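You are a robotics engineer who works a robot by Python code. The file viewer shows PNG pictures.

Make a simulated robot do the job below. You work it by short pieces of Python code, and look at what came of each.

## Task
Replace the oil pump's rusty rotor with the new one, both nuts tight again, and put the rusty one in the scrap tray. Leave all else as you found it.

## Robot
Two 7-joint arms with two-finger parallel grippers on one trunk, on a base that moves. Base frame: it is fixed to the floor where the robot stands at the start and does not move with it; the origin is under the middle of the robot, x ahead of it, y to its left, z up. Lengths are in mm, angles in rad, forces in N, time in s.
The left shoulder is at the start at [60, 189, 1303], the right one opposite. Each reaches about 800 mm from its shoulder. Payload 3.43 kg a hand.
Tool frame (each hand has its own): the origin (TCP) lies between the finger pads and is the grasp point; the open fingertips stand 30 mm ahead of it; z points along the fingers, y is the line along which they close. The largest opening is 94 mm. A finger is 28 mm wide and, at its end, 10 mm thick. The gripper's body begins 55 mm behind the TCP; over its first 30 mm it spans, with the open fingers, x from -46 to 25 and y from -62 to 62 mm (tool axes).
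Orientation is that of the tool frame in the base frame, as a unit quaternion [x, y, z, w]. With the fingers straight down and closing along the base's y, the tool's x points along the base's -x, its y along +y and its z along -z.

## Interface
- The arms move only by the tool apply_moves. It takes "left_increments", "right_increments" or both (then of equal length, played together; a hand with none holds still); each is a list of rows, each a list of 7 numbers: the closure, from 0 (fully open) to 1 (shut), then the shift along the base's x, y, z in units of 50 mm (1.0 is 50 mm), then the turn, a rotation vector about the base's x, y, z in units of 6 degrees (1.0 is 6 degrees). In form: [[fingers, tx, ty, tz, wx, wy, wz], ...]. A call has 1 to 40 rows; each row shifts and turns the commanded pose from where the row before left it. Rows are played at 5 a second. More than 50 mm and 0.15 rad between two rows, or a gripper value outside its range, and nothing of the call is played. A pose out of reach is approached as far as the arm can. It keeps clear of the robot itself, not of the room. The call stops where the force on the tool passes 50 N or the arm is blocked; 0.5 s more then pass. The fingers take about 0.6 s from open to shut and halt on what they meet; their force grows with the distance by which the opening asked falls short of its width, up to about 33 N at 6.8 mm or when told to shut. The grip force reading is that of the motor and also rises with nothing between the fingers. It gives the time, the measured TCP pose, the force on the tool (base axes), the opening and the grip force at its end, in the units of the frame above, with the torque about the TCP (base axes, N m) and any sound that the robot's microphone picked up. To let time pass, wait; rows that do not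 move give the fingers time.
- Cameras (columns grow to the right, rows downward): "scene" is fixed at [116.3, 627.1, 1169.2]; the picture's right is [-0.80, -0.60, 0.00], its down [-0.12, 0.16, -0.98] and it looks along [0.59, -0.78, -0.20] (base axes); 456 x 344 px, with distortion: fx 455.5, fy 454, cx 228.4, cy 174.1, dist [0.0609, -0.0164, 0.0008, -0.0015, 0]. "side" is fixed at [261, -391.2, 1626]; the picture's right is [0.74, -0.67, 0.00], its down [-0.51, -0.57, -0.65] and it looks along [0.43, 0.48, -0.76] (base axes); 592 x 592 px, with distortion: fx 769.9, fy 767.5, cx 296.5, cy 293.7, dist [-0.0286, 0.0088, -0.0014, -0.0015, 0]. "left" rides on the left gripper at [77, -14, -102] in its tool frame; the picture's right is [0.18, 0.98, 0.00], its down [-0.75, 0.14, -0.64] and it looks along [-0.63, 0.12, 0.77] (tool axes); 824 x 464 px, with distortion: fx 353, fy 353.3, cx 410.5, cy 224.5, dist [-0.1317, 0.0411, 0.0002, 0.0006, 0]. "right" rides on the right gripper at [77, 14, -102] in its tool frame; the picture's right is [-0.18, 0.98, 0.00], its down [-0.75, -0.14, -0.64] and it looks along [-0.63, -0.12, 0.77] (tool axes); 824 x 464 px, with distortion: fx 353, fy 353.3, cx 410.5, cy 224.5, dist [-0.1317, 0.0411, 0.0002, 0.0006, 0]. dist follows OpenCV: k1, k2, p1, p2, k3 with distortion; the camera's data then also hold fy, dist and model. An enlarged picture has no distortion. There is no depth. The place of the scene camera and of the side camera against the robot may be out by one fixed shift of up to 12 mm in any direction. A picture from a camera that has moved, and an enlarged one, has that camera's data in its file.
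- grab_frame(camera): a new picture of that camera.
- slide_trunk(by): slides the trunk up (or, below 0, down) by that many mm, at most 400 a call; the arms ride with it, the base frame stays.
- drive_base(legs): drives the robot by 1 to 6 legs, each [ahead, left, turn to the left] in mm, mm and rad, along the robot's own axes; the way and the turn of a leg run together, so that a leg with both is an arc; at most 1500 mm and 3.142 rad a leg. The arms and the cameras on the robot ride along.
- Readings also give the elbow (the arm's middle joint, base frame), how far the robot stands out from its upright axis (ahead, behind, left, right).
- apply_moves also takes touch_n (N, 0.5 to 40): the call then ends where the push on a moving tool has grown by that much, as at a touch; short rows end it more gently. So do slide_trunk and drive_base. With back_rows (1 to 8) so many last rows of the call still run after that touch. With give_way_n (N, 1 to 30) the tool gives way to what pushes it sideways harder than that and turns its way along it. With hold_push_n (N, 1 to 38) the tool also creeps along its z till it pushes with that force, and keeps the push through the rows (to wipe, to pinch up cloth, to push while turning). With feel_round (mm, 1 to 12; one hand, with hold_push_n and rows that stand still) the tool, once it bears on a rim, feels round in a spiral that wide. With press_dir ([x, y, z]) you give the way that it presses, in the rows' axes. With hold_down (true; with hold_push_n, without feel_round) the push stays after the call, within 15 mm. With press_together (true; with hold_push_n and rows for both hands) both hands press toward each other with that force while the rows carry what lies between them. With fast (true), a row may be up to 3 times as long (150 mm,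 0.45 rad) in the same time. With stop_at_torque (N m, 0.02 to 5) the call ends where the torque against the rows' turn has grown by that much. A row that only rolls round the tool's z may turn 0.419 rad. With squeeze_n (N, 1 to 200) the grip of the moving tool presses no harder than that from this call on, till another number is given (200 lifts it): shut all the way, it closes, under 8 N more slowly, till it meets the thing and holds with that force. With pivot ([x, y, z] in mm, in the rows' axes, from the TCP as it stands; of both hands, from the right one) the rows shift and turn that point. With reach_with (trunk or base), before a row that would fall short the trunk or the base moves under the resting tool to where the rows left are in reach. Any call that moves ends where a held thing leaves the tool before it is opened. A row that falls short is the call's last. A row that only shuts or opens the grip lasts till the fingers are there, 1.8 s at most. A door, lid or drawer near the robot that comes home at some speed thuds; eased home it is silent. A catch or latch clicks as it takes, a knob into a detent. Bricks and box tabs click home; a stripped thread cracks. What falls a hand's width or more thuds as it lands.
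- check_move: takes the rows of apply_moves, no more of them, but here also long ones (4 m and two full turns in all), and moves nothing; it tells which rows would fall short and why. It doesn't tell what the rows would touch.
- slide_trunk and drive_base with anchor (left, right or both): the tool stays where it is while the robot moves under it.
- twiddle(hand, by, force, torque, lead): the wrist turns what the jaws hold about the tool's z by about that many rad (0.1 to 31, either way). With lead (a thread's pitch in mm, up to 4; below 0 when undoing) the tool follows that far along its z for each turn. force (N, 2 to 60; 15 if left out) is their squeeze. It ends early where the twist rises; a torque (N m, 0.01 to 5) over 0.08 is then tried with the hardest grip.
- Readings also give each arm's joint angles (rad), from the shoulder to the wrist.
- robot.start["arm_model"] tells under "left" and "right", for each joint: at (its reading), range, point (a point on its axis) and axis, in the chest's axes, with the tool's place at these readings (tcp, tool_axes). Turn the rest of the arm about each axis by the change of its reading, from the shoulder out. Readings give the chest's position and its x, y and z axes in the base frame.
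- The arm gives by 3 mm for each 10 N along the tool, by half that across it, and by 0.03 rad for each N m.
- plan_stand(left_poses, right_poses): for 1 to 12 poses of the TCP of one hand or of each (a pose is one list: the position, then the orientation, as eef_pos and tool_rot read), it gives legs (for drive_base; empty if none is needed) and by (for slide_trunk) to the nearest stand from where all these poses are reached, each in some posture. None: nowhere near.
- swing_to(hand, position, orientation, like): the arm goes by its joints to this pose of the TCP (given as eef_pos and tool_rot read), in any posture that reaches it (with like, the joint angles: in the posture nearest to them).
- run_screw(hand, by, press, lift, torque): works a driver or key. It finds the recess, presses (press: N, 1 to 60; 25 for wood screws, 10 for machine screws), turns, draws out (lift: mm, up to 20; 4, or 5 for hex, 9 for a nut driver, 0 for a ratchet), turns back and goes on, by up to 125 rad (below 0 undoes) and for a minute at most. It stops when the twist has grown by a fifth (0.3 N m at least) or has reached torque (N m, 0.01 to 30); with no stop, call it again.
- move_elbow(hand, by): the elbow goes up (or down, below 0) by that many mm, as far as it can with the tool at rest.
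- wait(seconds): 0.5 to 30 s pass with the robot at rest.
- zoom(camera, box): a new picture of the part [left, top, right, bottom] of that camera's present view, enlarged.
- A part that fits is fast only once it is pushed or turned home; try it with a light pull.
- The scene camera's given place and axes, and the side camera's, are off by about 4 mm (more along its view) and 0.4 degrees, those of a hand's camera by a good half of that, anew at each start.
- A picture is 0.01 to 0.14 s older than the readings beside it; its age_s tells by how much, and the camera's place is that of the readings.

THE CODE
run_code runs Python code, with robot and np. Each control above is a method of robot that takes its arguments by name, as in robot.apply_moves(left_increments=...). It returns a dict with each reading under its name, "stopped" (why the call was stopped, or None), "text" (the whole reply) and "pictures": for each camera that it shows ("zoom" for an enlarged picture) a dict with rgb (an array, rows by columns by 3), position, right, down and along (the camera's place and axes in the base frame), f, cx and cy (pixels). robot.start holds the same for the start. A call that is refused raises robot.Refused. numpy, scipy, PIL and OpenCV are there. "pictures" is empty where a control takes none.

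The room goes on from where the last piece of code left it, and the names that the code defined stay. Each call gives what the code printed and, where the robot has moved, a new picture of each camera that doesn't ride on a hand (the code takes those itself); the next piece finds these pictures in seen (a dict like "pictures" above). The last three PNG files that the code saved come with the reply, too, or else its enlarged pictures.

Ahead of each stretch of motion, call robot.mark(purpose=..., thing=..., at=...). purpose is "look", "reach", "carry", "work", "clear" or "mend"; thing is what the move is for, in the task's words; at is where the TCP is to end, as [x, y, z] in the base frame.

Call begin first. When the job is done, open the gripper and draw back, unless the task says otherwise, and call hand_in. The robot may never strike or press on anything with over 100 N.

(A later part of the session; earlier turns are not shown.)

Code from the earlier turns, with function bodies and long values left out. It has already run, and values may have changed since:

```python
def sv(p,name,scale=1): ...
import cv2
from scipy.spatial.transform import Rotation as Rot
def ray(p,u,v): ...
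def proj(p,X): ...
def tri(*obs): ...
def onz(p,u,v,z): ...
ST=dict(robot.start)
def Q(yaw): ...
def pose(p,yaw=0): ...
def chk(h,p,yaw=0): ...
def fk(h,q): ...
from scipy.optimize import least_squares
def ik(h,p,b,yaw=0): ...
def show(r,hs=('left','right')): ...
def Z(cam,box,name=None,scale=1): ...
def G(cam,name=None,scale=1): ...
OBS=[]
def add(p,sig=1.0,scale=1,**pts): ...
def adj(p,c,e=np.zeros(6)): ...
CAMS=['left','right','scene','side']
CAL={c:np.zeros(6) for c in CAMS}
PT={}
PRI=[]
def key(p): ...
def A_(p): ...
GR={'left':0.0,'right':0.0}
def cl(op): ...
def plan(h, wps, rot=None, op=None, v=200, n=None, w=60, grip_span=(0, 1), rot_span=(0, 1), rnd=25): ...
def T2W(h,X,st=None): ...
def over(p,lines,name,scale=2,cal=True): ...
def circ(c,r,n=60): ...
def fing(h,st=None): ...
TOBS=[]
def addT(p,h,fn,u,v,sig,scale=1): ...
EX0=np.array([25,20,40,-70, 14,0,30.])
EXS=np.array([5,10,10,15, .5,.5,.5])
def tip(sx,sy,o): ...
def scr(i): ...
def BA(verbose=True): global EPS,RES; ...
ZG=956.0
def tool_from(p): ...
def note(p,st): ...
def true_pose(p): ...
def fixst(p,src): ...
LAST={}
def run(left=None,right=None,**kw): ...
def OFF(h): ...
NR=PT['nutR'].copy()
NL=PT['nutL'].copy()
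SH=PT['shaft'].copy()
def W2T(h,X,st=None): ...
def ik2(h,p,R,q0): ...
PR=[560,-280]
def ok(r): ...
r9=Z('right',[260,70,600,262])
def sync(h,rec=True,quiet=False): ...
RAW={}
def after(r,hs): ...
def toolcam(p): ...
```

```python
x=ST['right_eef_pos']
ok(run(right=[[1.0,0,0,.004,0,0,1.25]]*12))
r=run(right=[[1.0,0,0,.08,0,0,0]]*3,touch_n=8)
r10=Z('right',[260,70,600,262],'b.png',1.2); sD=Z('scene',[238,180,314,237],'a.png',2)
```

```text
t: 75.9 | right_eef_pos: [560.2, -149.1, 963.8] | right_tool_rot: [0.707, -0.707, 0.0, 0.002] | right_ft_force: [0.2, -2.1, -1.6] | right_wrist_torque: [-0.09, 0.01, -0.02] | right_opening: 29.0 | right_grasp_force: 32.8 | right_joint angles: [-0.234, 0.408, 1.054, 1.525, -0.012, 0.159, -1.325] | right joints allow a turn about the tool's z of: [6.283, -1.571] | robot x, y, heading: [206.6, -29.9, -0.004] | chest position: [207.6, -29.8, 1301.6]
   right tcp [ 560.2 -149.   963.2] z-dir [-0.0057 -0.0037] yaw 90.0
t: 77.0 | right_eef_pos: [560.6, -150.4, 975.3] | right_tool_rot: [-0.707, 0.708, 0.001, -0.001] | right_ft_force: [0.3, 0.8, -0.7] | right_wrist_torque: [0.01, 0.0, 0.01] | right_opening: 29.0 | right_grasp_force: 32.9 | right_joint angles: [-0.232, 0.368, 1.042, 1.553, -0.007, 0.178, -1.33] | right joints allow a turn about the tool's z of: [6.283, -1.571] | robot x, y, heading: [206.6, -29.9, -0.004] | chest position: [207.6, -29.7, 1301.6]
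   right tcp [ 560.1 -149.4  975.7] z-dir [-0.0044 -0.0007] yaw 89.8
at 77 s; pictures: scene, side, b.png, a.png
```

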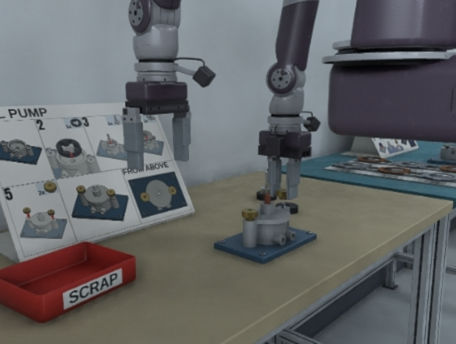

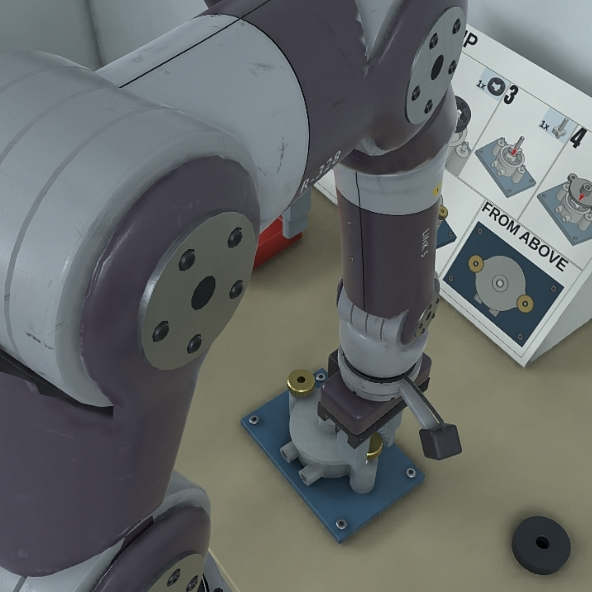

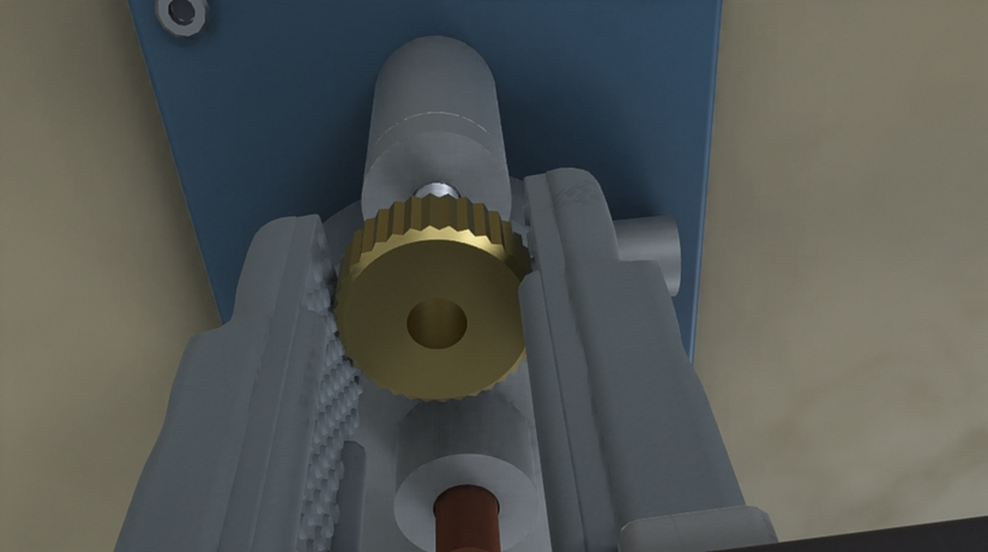

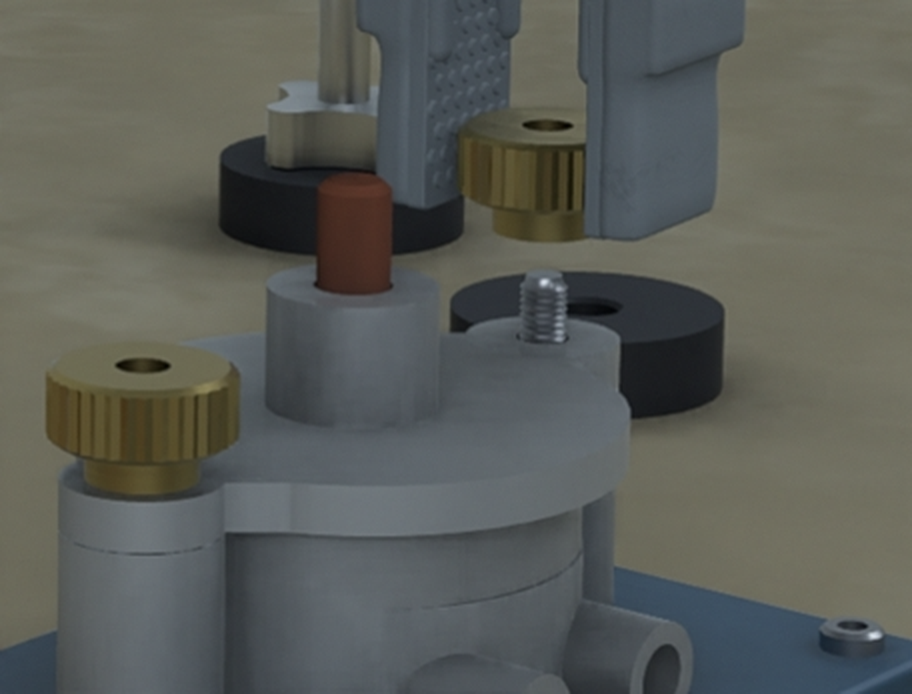

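```python
x=ST['right_eef_pos']
robot.mark(purpose='carry',thing='right nut of the oil pump',at=[PR[0],PR[1],894])
rr=plan('right',[[x[0],x[1]-45,x[2]+14],[PR[0],PR[1],x[2]-10],[PR[0],PR[1],900]],Q(30),v=170,rot_span=(0,1),rnd=45)
ll=[[0.,0,0,0,0,0,0]]*2+plan('left',[[NL[0],NL[1],1030],[NL[0],NL[1],988]],Q(-35),op=46,v=200)
print(len(rr),len(ll),robot.check_move(right_increments=rr)['text'])
ok(run(left=ll,right=rr))
r=run(right=[[1.0,0,0,-.04,0,0,0]]*5,touch_n=3)
r11=Z('right',[260,70,600,262],'b.png',1.2)
l1=Z('left',[130,0,610,270]); over(l1,[[NL],[SH],[PT['sp']],[PT['fp']],[PT['sm']]]+fing('left'),'a.png',1.5)
```

```text
12 11 every row is in reach
t: 80.3 | left_eef_pos: [566.5, -41.9, 989.7] | left_tool_rot: [0.299, 0.954, 0.001, 0.0] | left_ft_force: [-0.7, 0.0, -0.2] | left_wrist_torque: [-0.01, 0.0, 0.02] | left_opening: 46.1 | left_grasp_force: 0.0 | left_joint angles: [-0.59, 0.761, 0.38, 1.785, -0.005, 0.211, -0.012] | right_eef_pos: [560.2, -281.6, 899.1] | right_tool_rot: [-0.259, 0.966, 0.001, 0.0] | right_ft_force: [-0.3, -0.9, -0.5] | right_wrist_torque: [-0.02, 0.0, 0.02] | right_opening: 29.0 | right_grasp_force: 32.8 | right_joint angles: [0.211, 0.653, 1.045, 1.388, 0.016, 0.056, -0.752] | left joints allow a turn about the tool's z of: [2.967, -2.967] | right joints allow a turn about the tool's z of: [6.283, -5.061] | robot x, y, heading: [206.6, -29.9, -0.004] | chest position: [208.2, -31.1, 1301.6]
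   left tcp [566.9 -41.4 988.9] z-dir [-0.0008  0.0013] yaw -34.8
   right tcp [ 560.2 -281.2  900.1] z-dir [-0.0021  0.0021] yaw 30.1
t: 81.9 | right_eef_pos: [560.1, -280.7, 894.7] | right_tool_rot: [-0.259, 0.966, 0.001, 0.0] | right_ft_force: [0.0, 0.4, 0.4] | right_wrist_torque: [-0.02, 0.01, 0.02] | right_opening: 29.0 | right_grasp_force: 32.9 | right_joint angles: [0.209, 0.677, 1.044, 1.37, 0.014, 0.051, -0.749] | right joints allow a turn about the tool's z of: [6.283, -5.061] | robot x, y, heading: [206.6, -29.9, -0.004] | chest position: [208.1, -31.0, 1301.6] | stopped in row 5 (right hand): the force on the tool changed by as much as was asked; the commanded pose now lies on the row's line, as far along as the tool got
   right tcp [ 560.2 -280.6  894.6] z-dir [-0.0016  0.0015] yaw 30.1
at 82 s; pictures: scene, side, b.png, a.png
```

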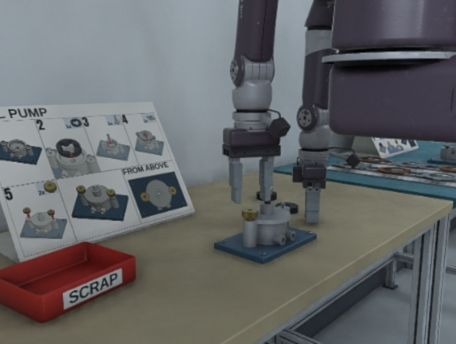

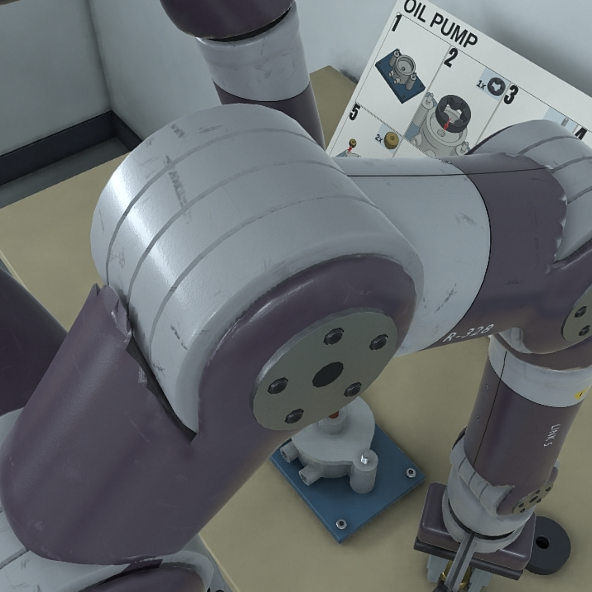

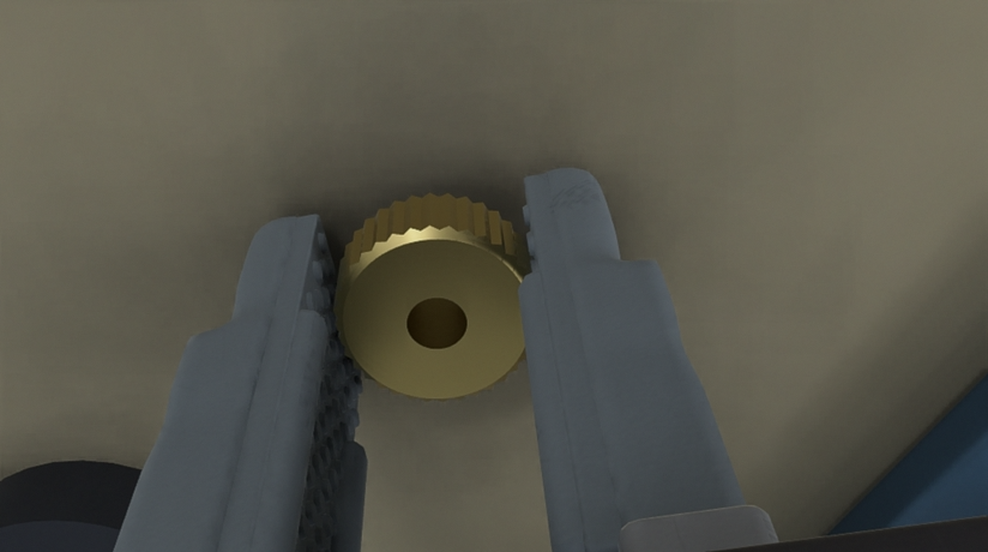

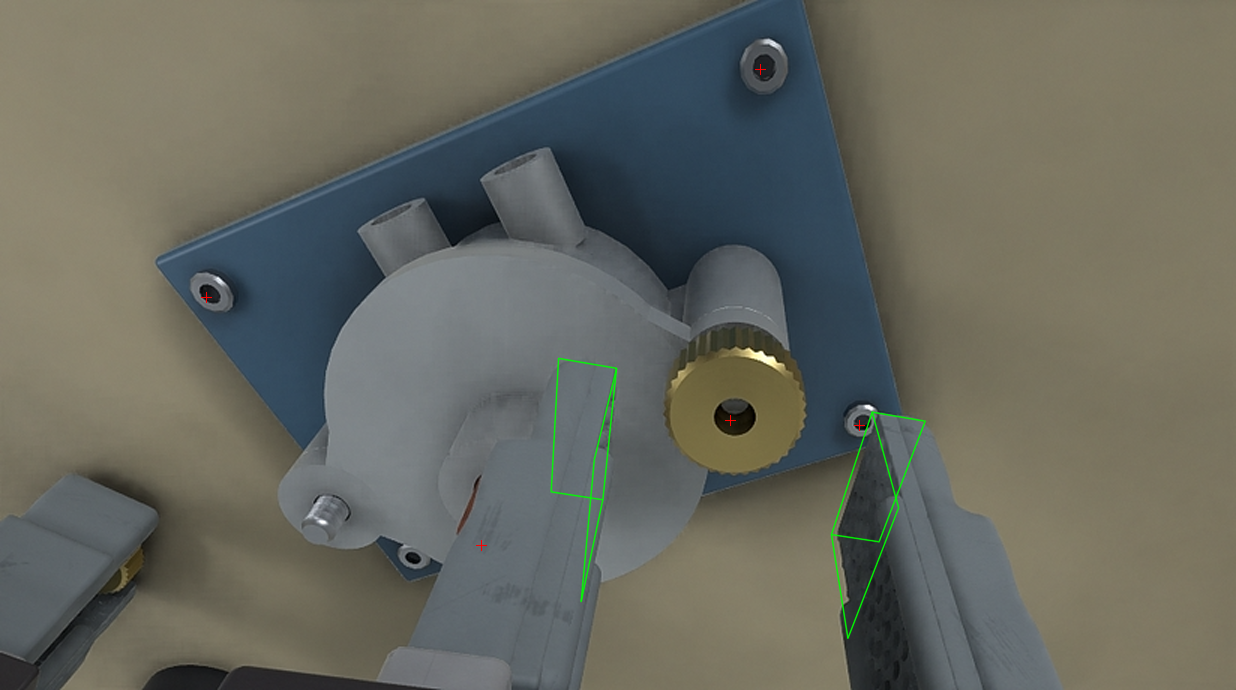

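```python
PRn=np.array(ST['right_eef_pos'])
add(l1,scale=1.5,nutL=(735,417),sp=(764,67),sm=(210,293),fp=(861,421),fm=(412,557))
import inspect
def loc(p,scale=1,setst=True,**pts):
    h=p['cam']; q0=adj(p,CAL[h]); x,R=true_pose(p)
    def f(d):
        q=dict(q0); dR=Rot.from_rotvec(d[3:]); q['position']=x+d[:3]+dR.apply(q0['position']-x)
        for k in('right','down','along'): q[k]=dR.apply(q0[k])
        return np.r_[np.concatenate([proj(q,PT[k])[0]-((np.array(uv)+.5)/scale-.5) for k,uv in pts.items()])/1.0,d[:3]/.8,d[3:]/.0015]
    s=least_squares(f,np.zeros(6)); X=x+s.x[:3]
    print('  seen tcp',X.round(1),'res',np.abs(s.fun).max().round(1))
    if setst: ST[h+'_eef_pos']=list(map(float,X))
    return X
BA(False); NR=PT['nutR'].copy(); NL=PT['nutL'].copy(); SH=PT['shaft'].copy(); print(NR.round(1),NL.round(1),SH.round(1))
loc(l1,scale=1.5,nutL=(735,417),sp=(764,67),sm=(210,293),fp=(861,421),fm=(412,557))
robot.mark(purpose='clear',thing='right nut of the oil pump',at=[560,-285,1000])
rr=[[cl(46),0,0,0,0,0,0]]; GR['right']=cl(46)
rr+=plan('right',[[560,-283,1000]],v=200)
ok(run(right=rr))
l1b=Z('left',[130,0,610,270]); print(np.abs(l1b['rgb'].astype(int)[250:320,440:540]-l1['rgb'][250:320,440:540]).mean())
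sh=cv2.phaseCorrelate(l1['rgb'][150:330,430:550,0].astype(float),l1b['rgb'][150:330,430:550,0].astype(float))[0]; print(sh)
loc(l1b,scale=1.5,nutL=(735+1.5*sh[0],417+1.5*sh[1]))
robot.mark(purpose='reach',thing='left nut of the oil pump',at=[float(NL[0]),float(NL[1]),ZG])
ok(run(left=plan('left',[[NL[0],NL[1],ZG]],Q(-35),op=42,v=80)))
l2=Z('left',[222,70,562,262]); over(l2,[[NL],[SH]]+fing('left'),'a.png',1.5)
```

```text
[ 559.7 -149.4  941.1] [568.7 -42.3 941.1] [564.2 -95.6 960.1]
  seen tcp [567.5 -41.7 988.8] res 0.8
t: 83.9 | right_eef_pos: [558.7, -282.7, 999.2] | right_tool_rot: [-0.261, 0.965, 0.0, 0.001] | right_ft_force: [-0.4, 0.9, 0.0] | right_wrist_torque: [-0.02, -0.03, -0.02] | right_opening: 45.9 | right_grasp_force: 0.0 | right_joint angles: [0.216, 0.311, 0.983, 1.651, -0.003, 0.19, -0.738] | right joints allow a turn about the tool's z of: [3.665, -2.269] | robot x, y, heading: [206.6, -29.9, -0.004] | chest position: [207.9, -31.0, 1301.6]
   right tcp [ 559.  -282.4 1000.2] z-dir [0.0028 0.0003] yaw 30.1
5.446238095238095
(-0.09158921691216904, 0.08690041980261753)
  seen tcp [567.5 -41.7 988.3] res 1.0
t: 85.1 | left_eef_pos: [567.8, -41.9, 957.6] | left_tool_rot: [0.299, 0.954, 0.001, -0.001] | left_ft_force: [0.0, -0.5, -0.3] | left_wrist_torque: [0.01, -0.03, 0.03] | left_opening: 43.1 | left_grasp_force: 0.1 | left_joint angles: [-0.59, 0.855, 0.398, 1.716, -0.009, 0.171, -0.01] | left joints allow a turn about the tool's z of: [2.967, -2.967] | robot x, y, heading: [206.6, -29.9, -0.004] | chest position: [207.9, -31.0, 1301.6]
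   left tcp [568.5 -42.7 957.1] z-dir [-0.0004  0.0027] yaw -34.8
at 85 s; pictures: scene, side, a.png
```

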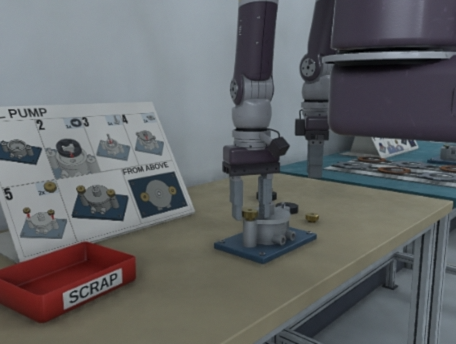

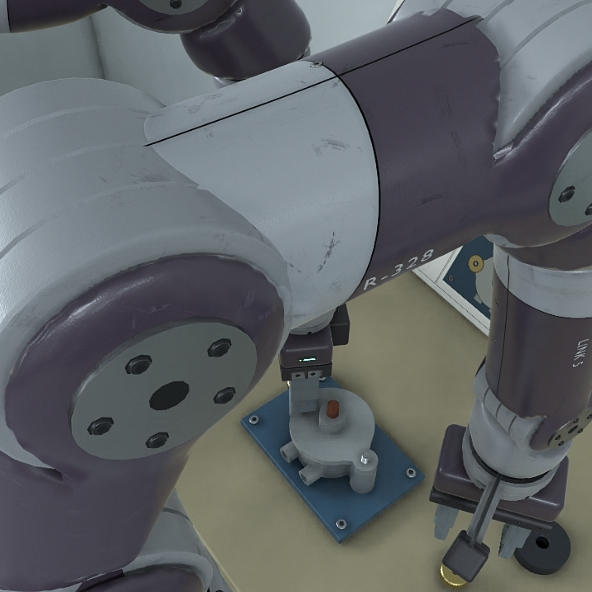

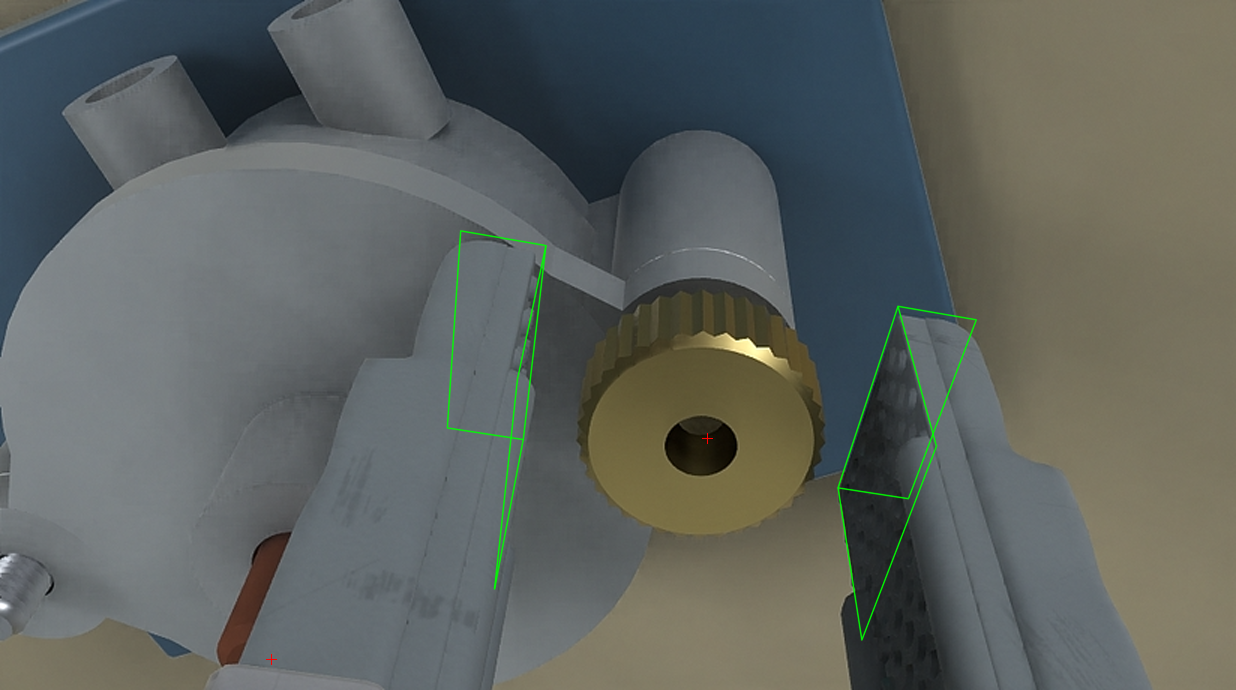

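```python
o,d=ray(toolcam(l2),701/1.5,446/1.5); print('nut in tool',(o+d*(16-o[2])/d[2]).round(1))
robot.mark(purpose='work',thing='left nut of the oil pump',at=[float(NL[0]),float(NL[1]),ZG+10])
r=robot.twiddle(hand='left',by=-31,force=33,torque=1.0,lead=-1.25); after(r,['left'])
sE=Z('scene',[222,180,298,237],'a.png',2)
l3=Z('left',[222,70,562,262]); over(l3,[[NL],[SH]],'b.png',1.2)
```

```text
nut in tool [-0.7  0.4 16. ]
t: 138.9 | left_eef_pos: [568.8, -42.9, 966.4] | left_tool_rot: [0.849, -0.529, -0.005, -0.002] | left_ft_force: [-0.2, 0.2, -0.7] | left_wrist_torque: [0.03, 0.03, 0.02] | left_opening: 28.6 | left_grasp_force: 33.0 | left_joint angles: [-0.588, 0.679, 0.679, 1.527, -0.01, 0.264, 2.627] | robot x, y, heading: [206.6, -29.9, -0.004] | chest position: [208.0, -31.0, 1301.6] | fingers rolled: -27.751 | strokes: 10 | stopped: it has come off its thread and is still held
   left tcp [569.8 -42.6 966.4] z-dir [-0.0065  0.008 ] yaw 116.2
at 139 s; pictures: scene, side, a.png, b.png
```

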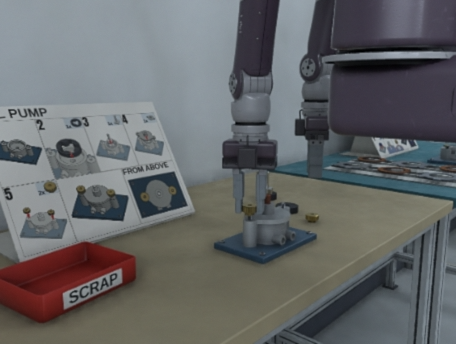

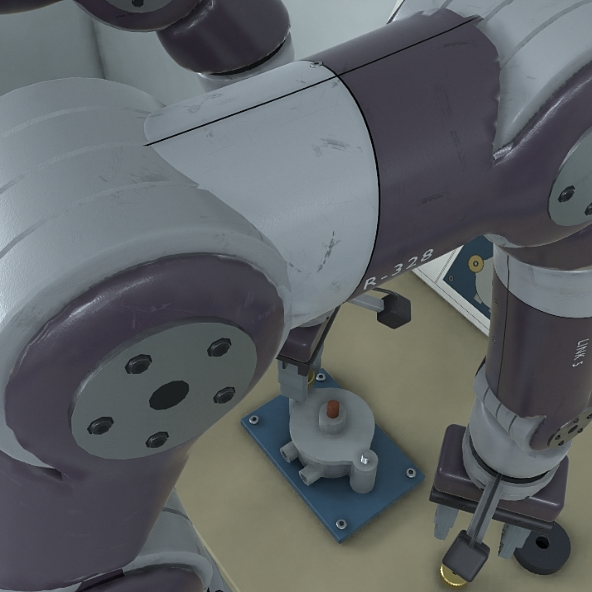

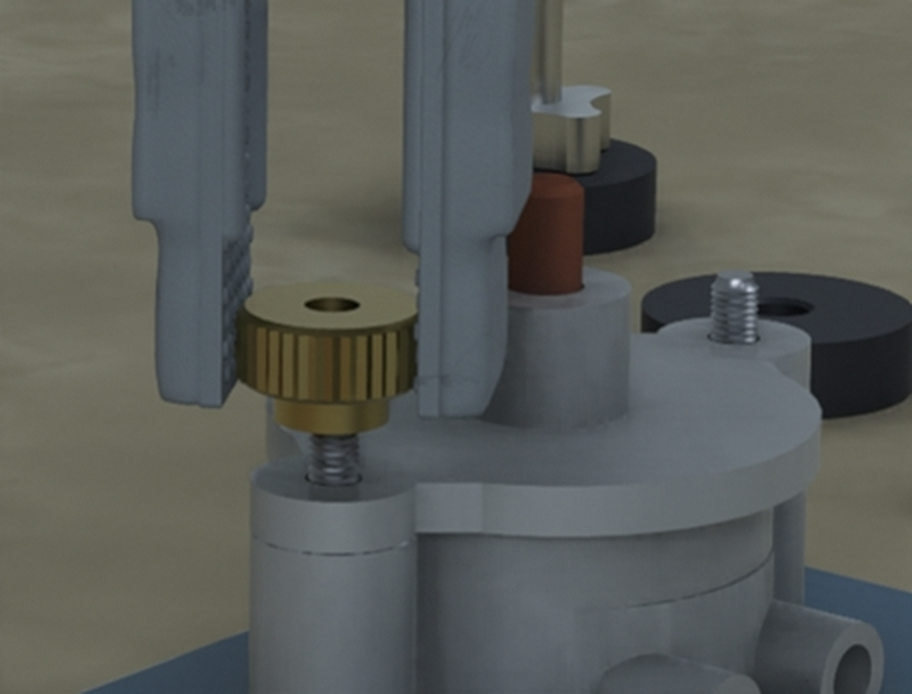

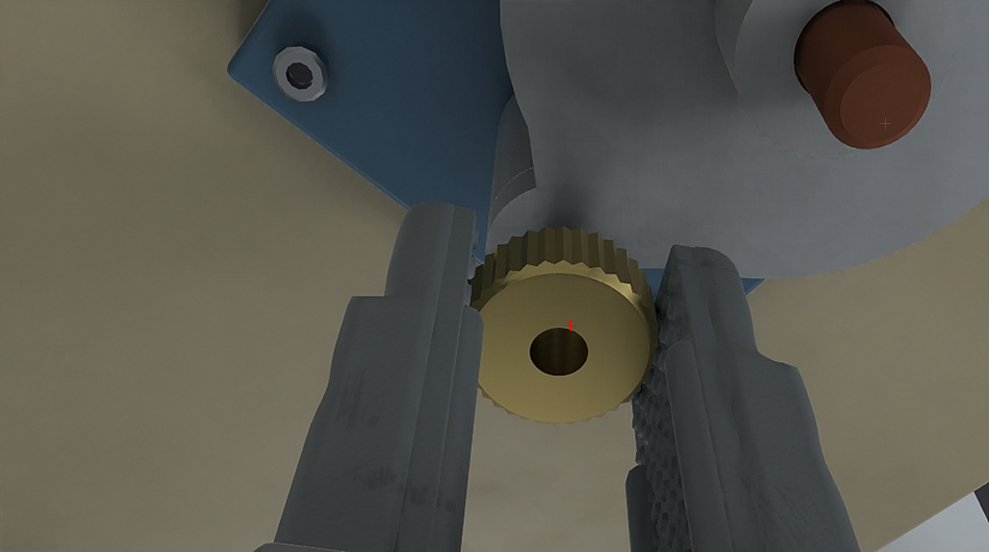

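```python
add(l2,scale=1.5,nutL=(701,446)); add(l3,scale=1.2,shaft=(882,105),fp=(300,74),sig=1.5)
add(r9,scale=1.2,shaft=(851,344),sig=1.5)
for p in (sD,): add(p,scale=2,studR=(544,274))
add(l1,scale=1.5,studR=(316,533),sig=1.5)
def BA(verbose=True):
    names=sorted({o[0] for o in OBS}); names=[n for n in names if len({key(o[1]) for o in OBS if o[0]==n})>1]
    ob=[o for o in OBS if o[0] in names]
    ks=sorted({key(o[1]) for o in ob if o[1]['cam'] in('left','right')})
    X0=np.array([tri(*[(o[1],o[2],o[3]) for o in ob if o[0]==n])[0] for n in names])
    n=len(names);m=len(EX0)
    sg=np.array([[2,2,2.5,.004,.004,.004]]*2+[[6,6,8,.007,.007,.007]]*2); se=np.array([.7,.7,.7,.0015,.0015,.0015])
    def un(x): return x[:3*n].reshape(n,3),x[3*n:3*n+24].reshape(4,6)*sg,EX0+EXS*x[3*n+24:3*n+24+m],x[3*n+24+m:].reshape(-1,6)*se
    def f(x):
        X,C,ex,E=un(x); r=[]; cache={}
        for nm,p,u,v,s in ob:
            if id(p) not in cache: cache[id(p)]=adj(p,C[CAMS.index(p['cam'])],E[ks.index(key(p))] if key(p) in ks else np.zeros(6))
            r+=list((proj(cache[id(p)],X[names.index(nm)])[0]-[u,v])/s)
        cache={}
        for p,h,fn,u,v,s in TOBS:
            if id(p) not in cache: cache[id(p)]=adj(p,C[CAMS.index(p['cam'])])
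            r+=list((proj(cache[id(p)],T2W(h,fn(ex),p['st']))[0]-[u,v])/s)
        D=dict(zip(names,X)); CC=dict(zip(CAMS,C))
        for g in PRI: r+=list(np.atleast_1d(g(D,CC)))
        return np.r_[r,x[3*n:]]
    s=least_squares(f,np.r_[X0.ravel(),np.zeros(24+m+6*len(ks))],max_nfev=8)
    X,C,ex,E=un(s.x); cov=np.linalg.inv(s.jac.T@s.jac); sd=np.sqrt(np.diag(cov))[:3*n].reshape(n,3)
    PT.update(zip(names,X)); CAL.update(zip(CAMS,C))
    global EPS,RES; EPS=dict(zip(ks,E)); RES=s.fun
    if verbose:
        print('cost',round(2*s.cost,1),'n',2*len(ob)+2*len(TOBS),'max',np.abs(s.fun).max().round(1),np.abs(s.fun).argmax(),'ex',ex.round(1))
        for nm,x,d in zip(names,X,sd): print(nm,x.round(1),d.round(1))
        for c in CAMS: print(c,CAL[c][:3].round(1),np.degrees(CAL[c][3:]).round(2))
GR['left']=1.0
PL=[565,75]
robot.mark(purpose='carry',thing='left nut of the oil pump',at=[PL[0],PL[1],895])
x=ST['left_eef_pos']
ll=plan('left',[[x[0],x[1],x[2]+30],[PL[0],PL[1],x[2]+15],[PL[0],PL[1],901]],Q(10),v=170,rot_span=(.15,1),rnd=30)
print(len(ll),robot.check_move(left_increments=ll)['text'])
ok(run(left=ll))
r=run(left=[[1.0,0,0,-.04,0,0,0]]*6,touch_n=3)
l4=Z('left',[222,70,562,262],'a.png',1.2)
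BA()
```

```text
25 every row is in reach
t: 144.6 | left_eef_pos: [563.8, 74.8, 900.9] | left_tool_rot: [-0.093, 0.996, 0.0, -0.001] | left_ft_force: [0.5, 0.3, -0.7] | left_wrist_torque: [-0.02, 0.0, -0.03] | left_opening: 28.6 | left_grasp_force: 33.0 | left_joint angles: [-0.272, 0.843, 0.698, 1.616, -0.152, -0.012, 0.609] | left joints allow a turn about the tool's z of: [6.283, -5.411] | robot x, y, heading: [206.6, -29.9, -0.004] | chest position: [209.2, -29.7, 1301.9]
   left tcp [564.8  74.9 901.2] z-dir [-0.0043 -0.0007] yaw 10.6
t: 146.3 | left_eef_pos: [564.3, 75.5, 894.3] | left_tool_rot: [-0.091, 0.996, -0.002, -0.001] | left_ft_force: [-0.1, 0.0, -0.7] | left_wrist_torque: [0.04, -0.01, 0.0] | left_opening: 28.6 | left_grasp_force: 33.2 | left_joint angles: [-0.272, 0.859, 0.714, 1.587, -0.145, -0.017, 0.599] | left joints allow a turn about the tool's z of: [6.283, -5.411] | robot x, y, heading: [206.6, -29.9, -0.004] | chest position: [209.4, -29.8, 1301.9] | stopped in row 6 (left hand): the force on the tool changed by as much as was asked; the commanded pose now lies on the row's line, as far along as the tool got
   left tcp [565.   75.4 894. ] z-dir [-0.0037 -0.0029] yaw 10.5
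cost 48.7 n 142 max 1.8 19 ex [ 24.2  21.6  39.3 -63.9  13.6   0.6  30. ]
fm [ 605.7 -177.6  876.2] [0.4 0.4 0.8]
fp [618.9 -23.1 876.1] [0.4 0.4 0.7]
nutL [569.2 -42.7 940.9] [0.3 0.3 0.6]
nutR [ 560.  -149.7  940.9] [0.3 0.3 0.6]
shaft [564.6 -96.  959.8] [0.3 0.2 0.6]
sm [ 510.5 -169.4  876.1] [0.3 0.3 0.7]
sp [523.7 -14.7 876.1] [0.4 0.4 0.7]
studR [ 559.7 -148.5  934.3] [0.7 1.1 0.9]
left [-0.9 -1.7 -1.4] [ 0.03 -0.11 -0.01]
right [-0.2  1.5  2.8] [-0.07 -0.01  0.14]
scene [-0.5 -2.2 -2.8] [ 0.32  0.36 -0.03]
side [-8.6 -1.3  2.2] [0.01 0.05 0.05]
at 146 s; pictures: scene, side, a.png
```

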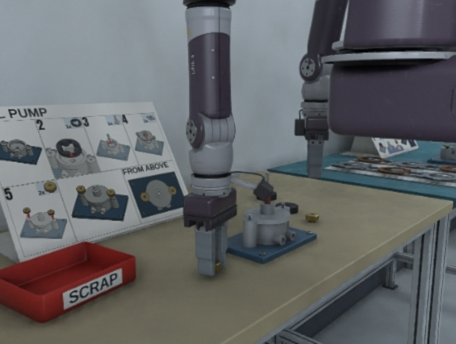

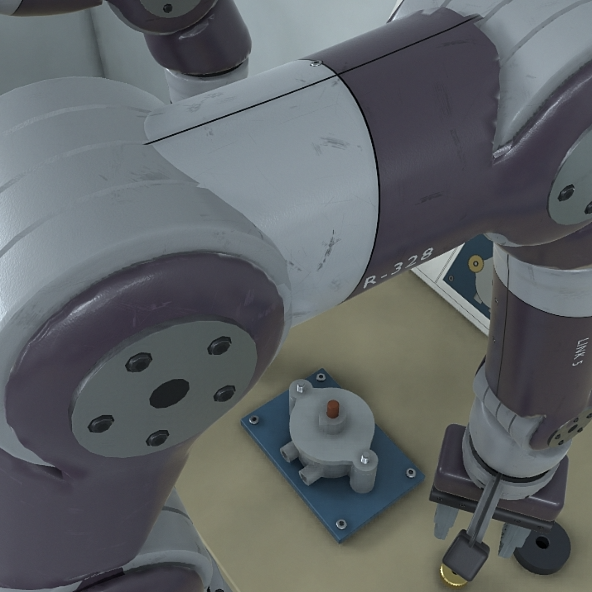

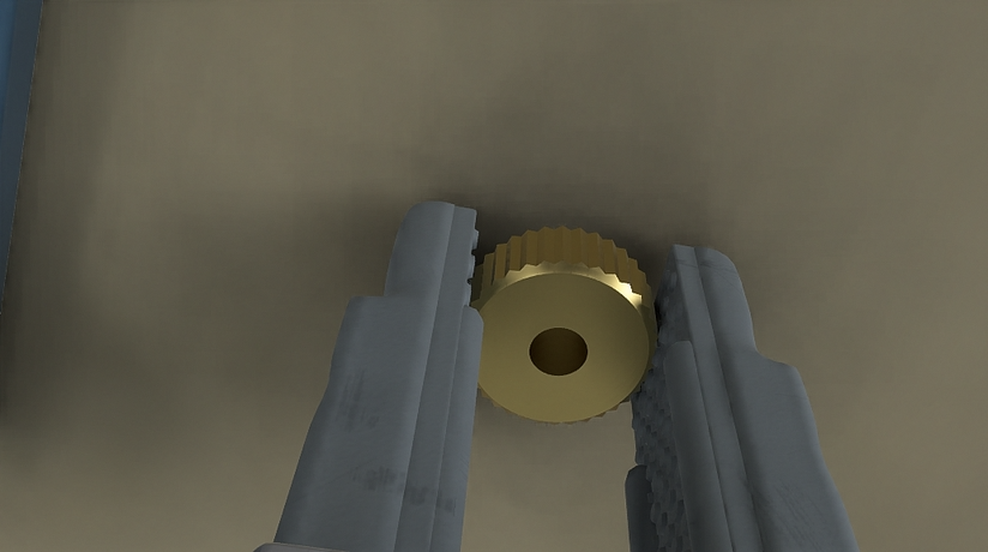

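```python
PLn=np.array(ST['left_eef_pos']); NR=PT['nutR'].copy(); NL=PT['nutL'].copy(); SH=PT['shaft'].copy()
dE=Z('side',[278,372,388,482],'c.png',1.5)
robot.mark(purpose='clear',thing='left nut of the oil pump',at=[float(PLn[0]),float(PLn[1]),float(PLn[2])])
ok(run(left=[[cl(44),0,0,0,0,0,0]]))
robot.mark(purpose='reach',thing='cover of the oil pump',at=[float(SH[0]),float(SH[1]),956])
x=ST['left_eef_pos']
ok(run(left=plan('left',[[x[0],x[1]-3,1012],[SH[0],SH[1],1012],[SH[0],SH[1],980]],Q(-5),v=220,rot_span=(.25,.85),rnd=45)))
l5=Z('left',[150,20,660,306]); over(l5,[[PT['studR']],[SH],[PT['sp']],[PT['fp']],[PT['sm']]],'a.png',1.5)
sF=Z('scene',[230,180,306,237],'b.png',2)
```

```text
t: 146.8 | left_eef_pos: [564.0, 75.2, 894.7] | left_tool_rot: [-0.091, 0.996, -0.001, -0.001] | left_ft_force: [1.2, 0.3, 0.1] | left_mean force: [0.22, -0.24, -0.63] | left_wrist_torque: [-0.02, 0.02, -0.03] | left_opening: 43.6 | left_grasp_force: 0.1 | left_joint angles: [-0.274, 0.859, 0.712, 1.588, -0.145, -0.016, 0.6] | left joints allow a turn about the tool's z of: [6.283, -5.411] | robot x, y, heading: [206.6, -29.9, -0.004] | chest position: [209.2, -29.8, 1301.9]
   left tcp [564.7  75.1 894.3] z-dir [-0.0048 -0.0023] yaw 10.5
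t: 149.4 | left_eef_pos: [564.5, -95.1, 980.0] | left_tool_rot: [0.046, 0.999, 0.001, 0.003] | left_ft_force: [0.0, 0.0, 0.1] | left_wrist_torque: [0.0, 0.0, -0.04] | left_opening: 43.6 | left_grasp_force: 0.1 | left_joint angles: [-0.709, 0.723, 0.585, 1.496, -0.017, 0.333, 0.635] | left joints allow a turn about the tool's z of: [3.491, -2.269] | robot x, y, heading: [206.6, -29.9, -0.004] | chest position: [208.9, -32.6, 1302.9]
   left tcp [565.  -95.7 980.5] z-dir [0.0064 0.0009] yaw -5.2
at 149 s; pictures: scene, side, c.png, a.png, b.png
```

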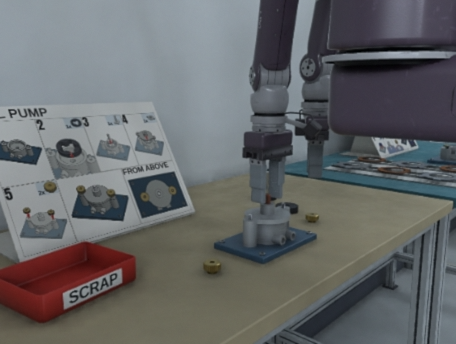

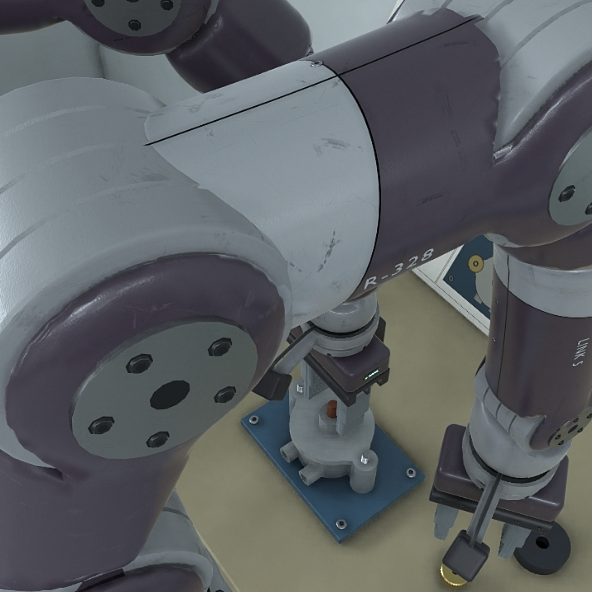

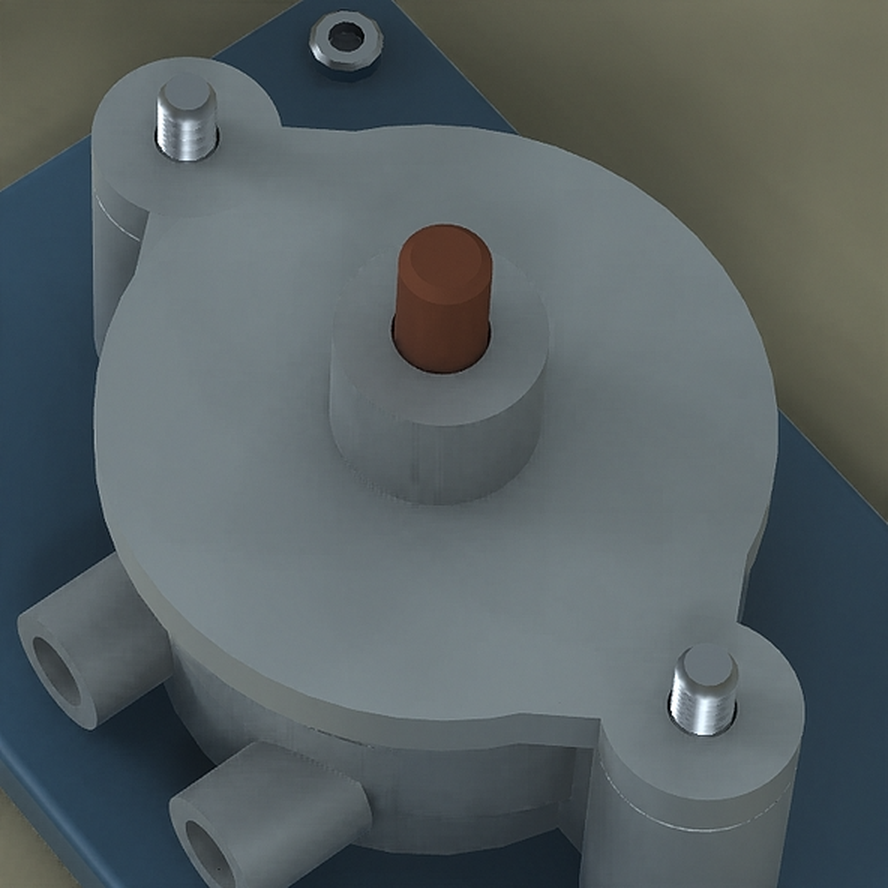

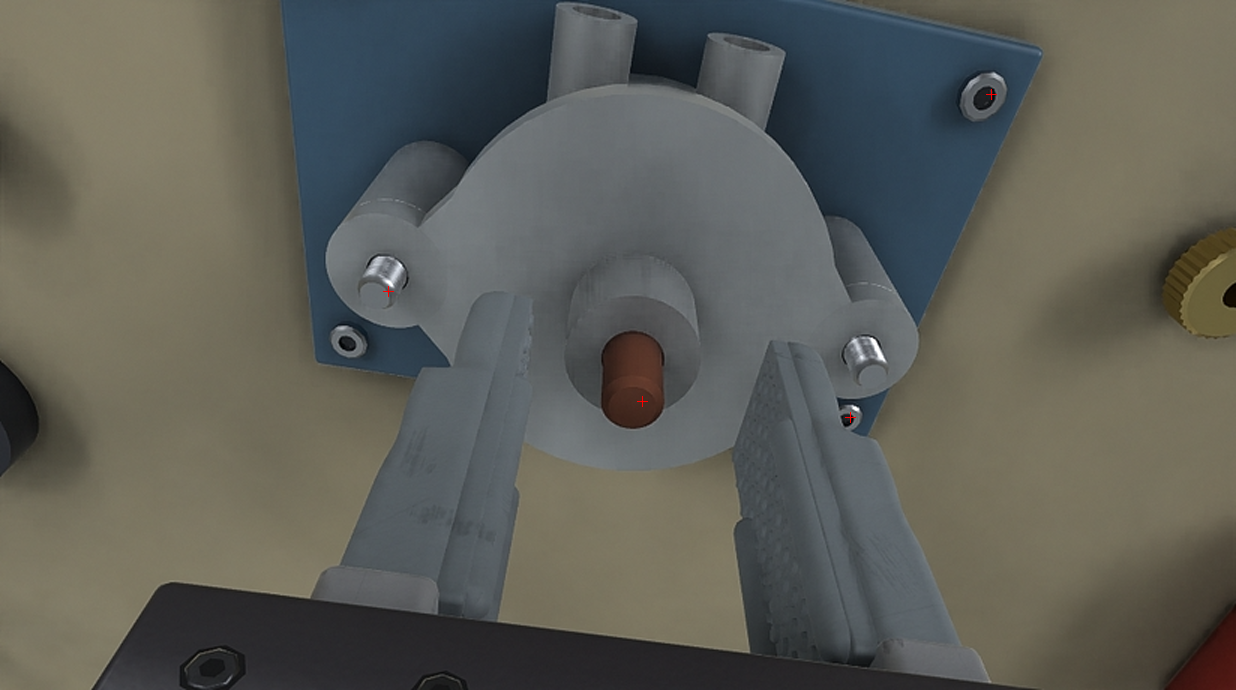

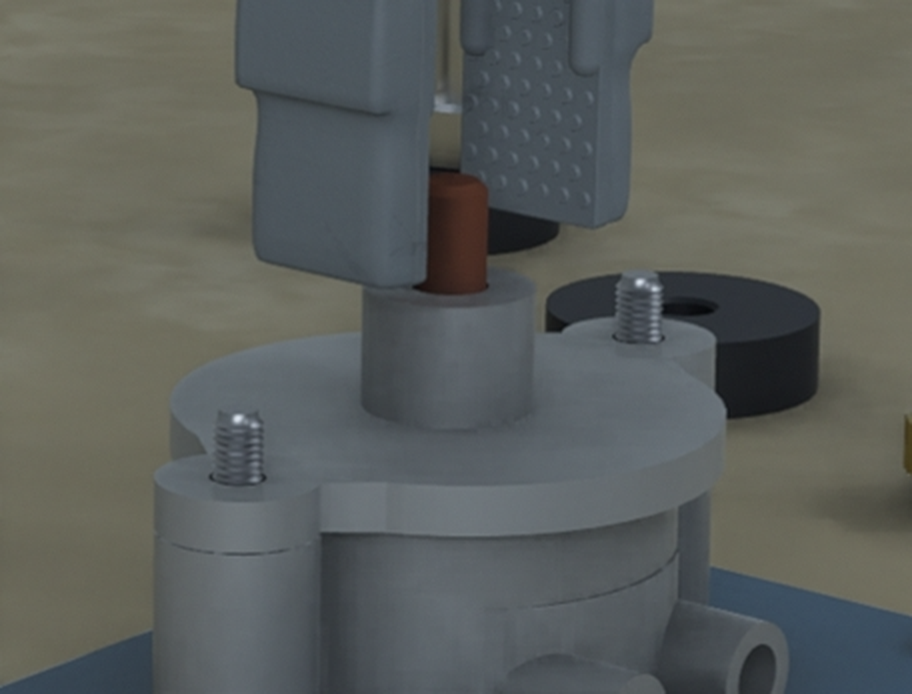

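```python
o5=dict(studR=(374,293),studL=(872,375),shaft=(632,406),sp=(985,97),fm=(346.5,342),fp=(846,419))
add(l5,scale=1.5,**o5); add(dE,scale=1.5,studL=(187,91),studR=(708,666),shaft=(445,257),fp=(346,37)); add(sF,scale=2,studL=(239,411),studR=(640,273))
BA(); NR=PT['nutR'].copy(); NL=PT['nutL'].copy(); SH=PT['shaft'].copy()
loc(l5,scale=1.5,**o5)
ok(run(left=plan('left',[[SH[0],SH[1],956]],Q(-5),op=38,v=70)))
l6=Z('left',[150,20,660,306]); over(l6,[[PT[k]] for k in o5],'a.png',1.5)
```

```text
cost 63.5 n 166 max 1.9 19 ex [ 24.5  21.4  39.  -64.1  13.6   0.6  30. ]
fm [ 605.8 -177.8  876.3] [0.4 0.4 0.7]
fp [618.9 -23.1 876.2] [0.4 0.4 0.7]
nutL [569.3 -42.8 940.9] [0.3 0.3 0.6]
nutR [ 560.  -149.8  940.9] [0.3 0.3 0.6]
shaft [564.7 -96.1 959.9] [0.3 0.2 0.6]
sm [ 510.6 -169.5  876.2] [0.3 0.3 0.7]
sp [523.7 -14.8 876.2] [0.3 0.4 0.7]
studL [569.2 -42.8 933.7] [0.3 0.3 0.7]
studR [ 560.1 -149.8  933.8] [0.3 0.3 0.7]
left [-0.8 -1.7 -1.3] [ 0.02 -0.12 -0.03]
right [-0.4  1.5  2.8] [-0.08  0.01  0.16]
scene [-1.8 -3.8 -3. ] [0.22 0.44 0.01]
side [-9.1 -1.3  3.4] [-0.02  0.1   0.04]
  seen tcp [565.1 -94.8 980.3] res 1.8
t: 150.6 | left_eef_pos: [562.8, -97.3, 956.1] | left_tool_rot: [0.046, 0.999, -0.001, -0.001] | left_ft_force: [-0.3, 0.0, 0.1] | left_wrist_torque: [-0.02, 0.0, 0.03] | left_opening: 37.5 | left_grasp_force: 0.0 | left_joint angles: [-0.709, 0.796, 0.592, 1.447, 0.009, 0.307, 0.609] | left joints allow a turn about the tool's z of: [3.491, -2.269] | robot x, y, heading: [206.6, -29.9, -0.004] | chest position: [208.8, -32.7, 1302.9]
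   left tcp [564.6 -97.1 956. ] z-dir [-0.0017 -0.0011] yaw -5.2
at 151 s; pictures: scene, side, a.png
```

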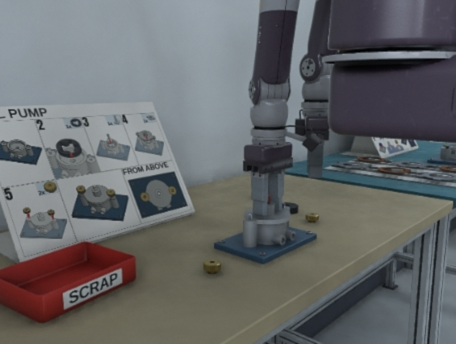

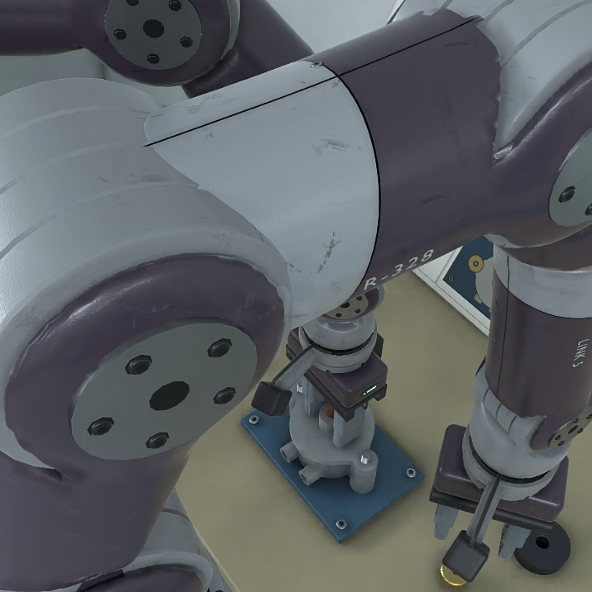

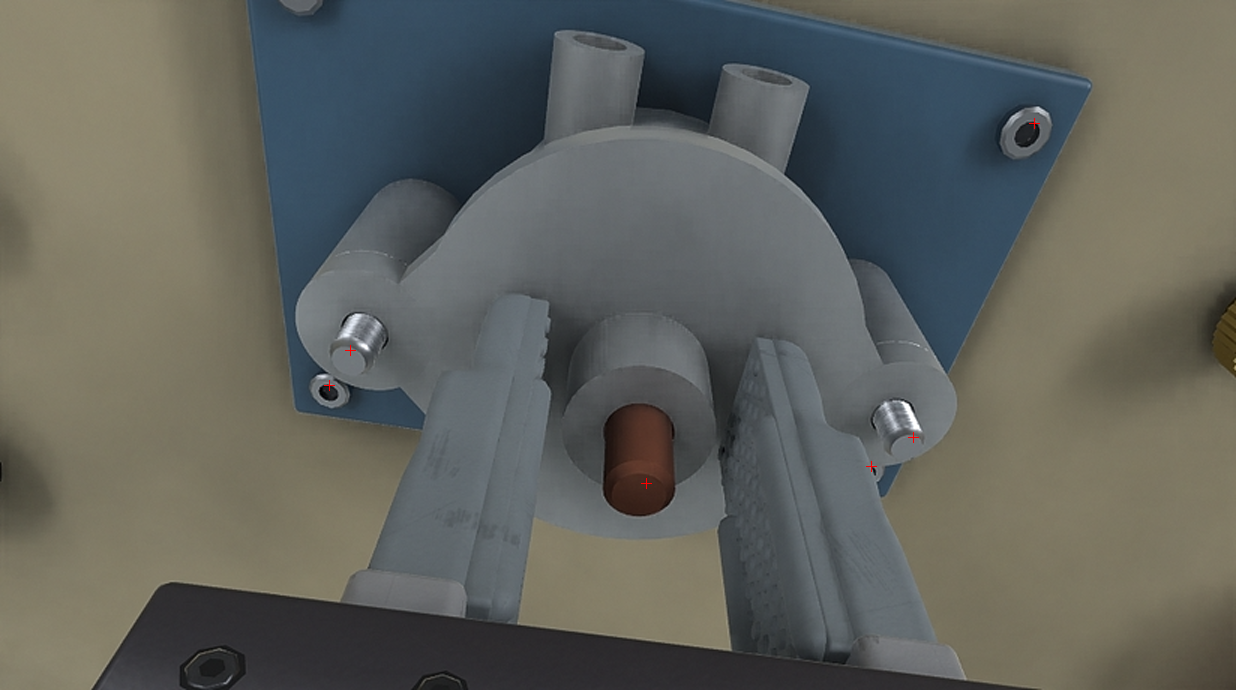

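```python
o6=dict(studR=(348,360),studL=(906,446),shaft=(639,493),sp=(1026,133),fm=(328,392))
loc(l6,scale=1.5,**o6)
ok(run(left=[[1.0,0,0,0,0,0,0]]))
l7=Z('left',[150,20,660,306],'a.png',1.5); sG0=Z('scene',[225,165,315,233]); dG0=Z('side',[278,362,398,482])
COV=dict(pos=np.array(ST['left_eef_pos']),rot=Rot.from_quat(ST['left_tool_rot']))
robot.mark(purpose='carry',thing='cover of the oil pump',at=[float(SH[0]),float(SH[1]),1012])
r=run(left=[[1.0,0,0,.05,0,0,0]]*2+[[1.0,0,0,.1,0,0,0]]*10,touch_n=15)
l8=Z('left',[150,20,660,306],'b.png',1.5); sG=Z('scene',[225,165,315,233],'c.png',2); dG=Z('side',[278,362,398,482])
```

```text
seen tcp [564.3 -96.1 955.8] res 2.6
t: 151.2 | left_eef_pos: [563.1, -97.4, 956.1] | left_tool_rot: [0.046, 0.999, -0.001, -0.002] | left_ft_force: [-0.7, -0.8, -0.6] | left_mean force: [-0.16, 0.49, -0.07] | left_wrist_torque: [-0.02, -0.07, -0.03] | left_opening: 27.5 | left_grasp_force: 33.1 | left_joint angles: [-0.709, 0.796, 0.592, 1.445, 0.009, 0.309, 0.609] | left joints allow a turn about the tool's z of: [3.491, -2.269] | robot x, y, heading: [206.6, -29.9, -0.004] | chest position: [208.8, -32.7, 1302.9]
   left tcp [564.9 -97.2 956. ] z-dir [-0.0022 -0.0007] yaw -5.2
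t: 154.1 | left_eef_pos: [564.4, -97.6, 1010.6] | left_tool_rot: [0.046, 0.999, 0.0, -0.002] | left_ft_force: [-0.1, -0.1, -2.0] | left_wrist_torque: [0.0, 0.02, 0.0] | left_opening: 27.5 | left_grasp_force: 32.9 | left_joint angles: [-0.709, 0.644, 0.565, 1.539, 0.007, 0.393, 0.613] | left joints allow a turn about the tool's z of: [3.491, -2.269] | robot x, y, heading: [206.6, -29.9, -0.004] | chest position: [209.0, -32.7, 1302.9]
   left tcp [ 565.2  -98.3 1010.7] z-dir [-0.0043 -0.0004] yaw -5.2
at 154 s; pictures: scene, side, a.png, b.png, c.png
```

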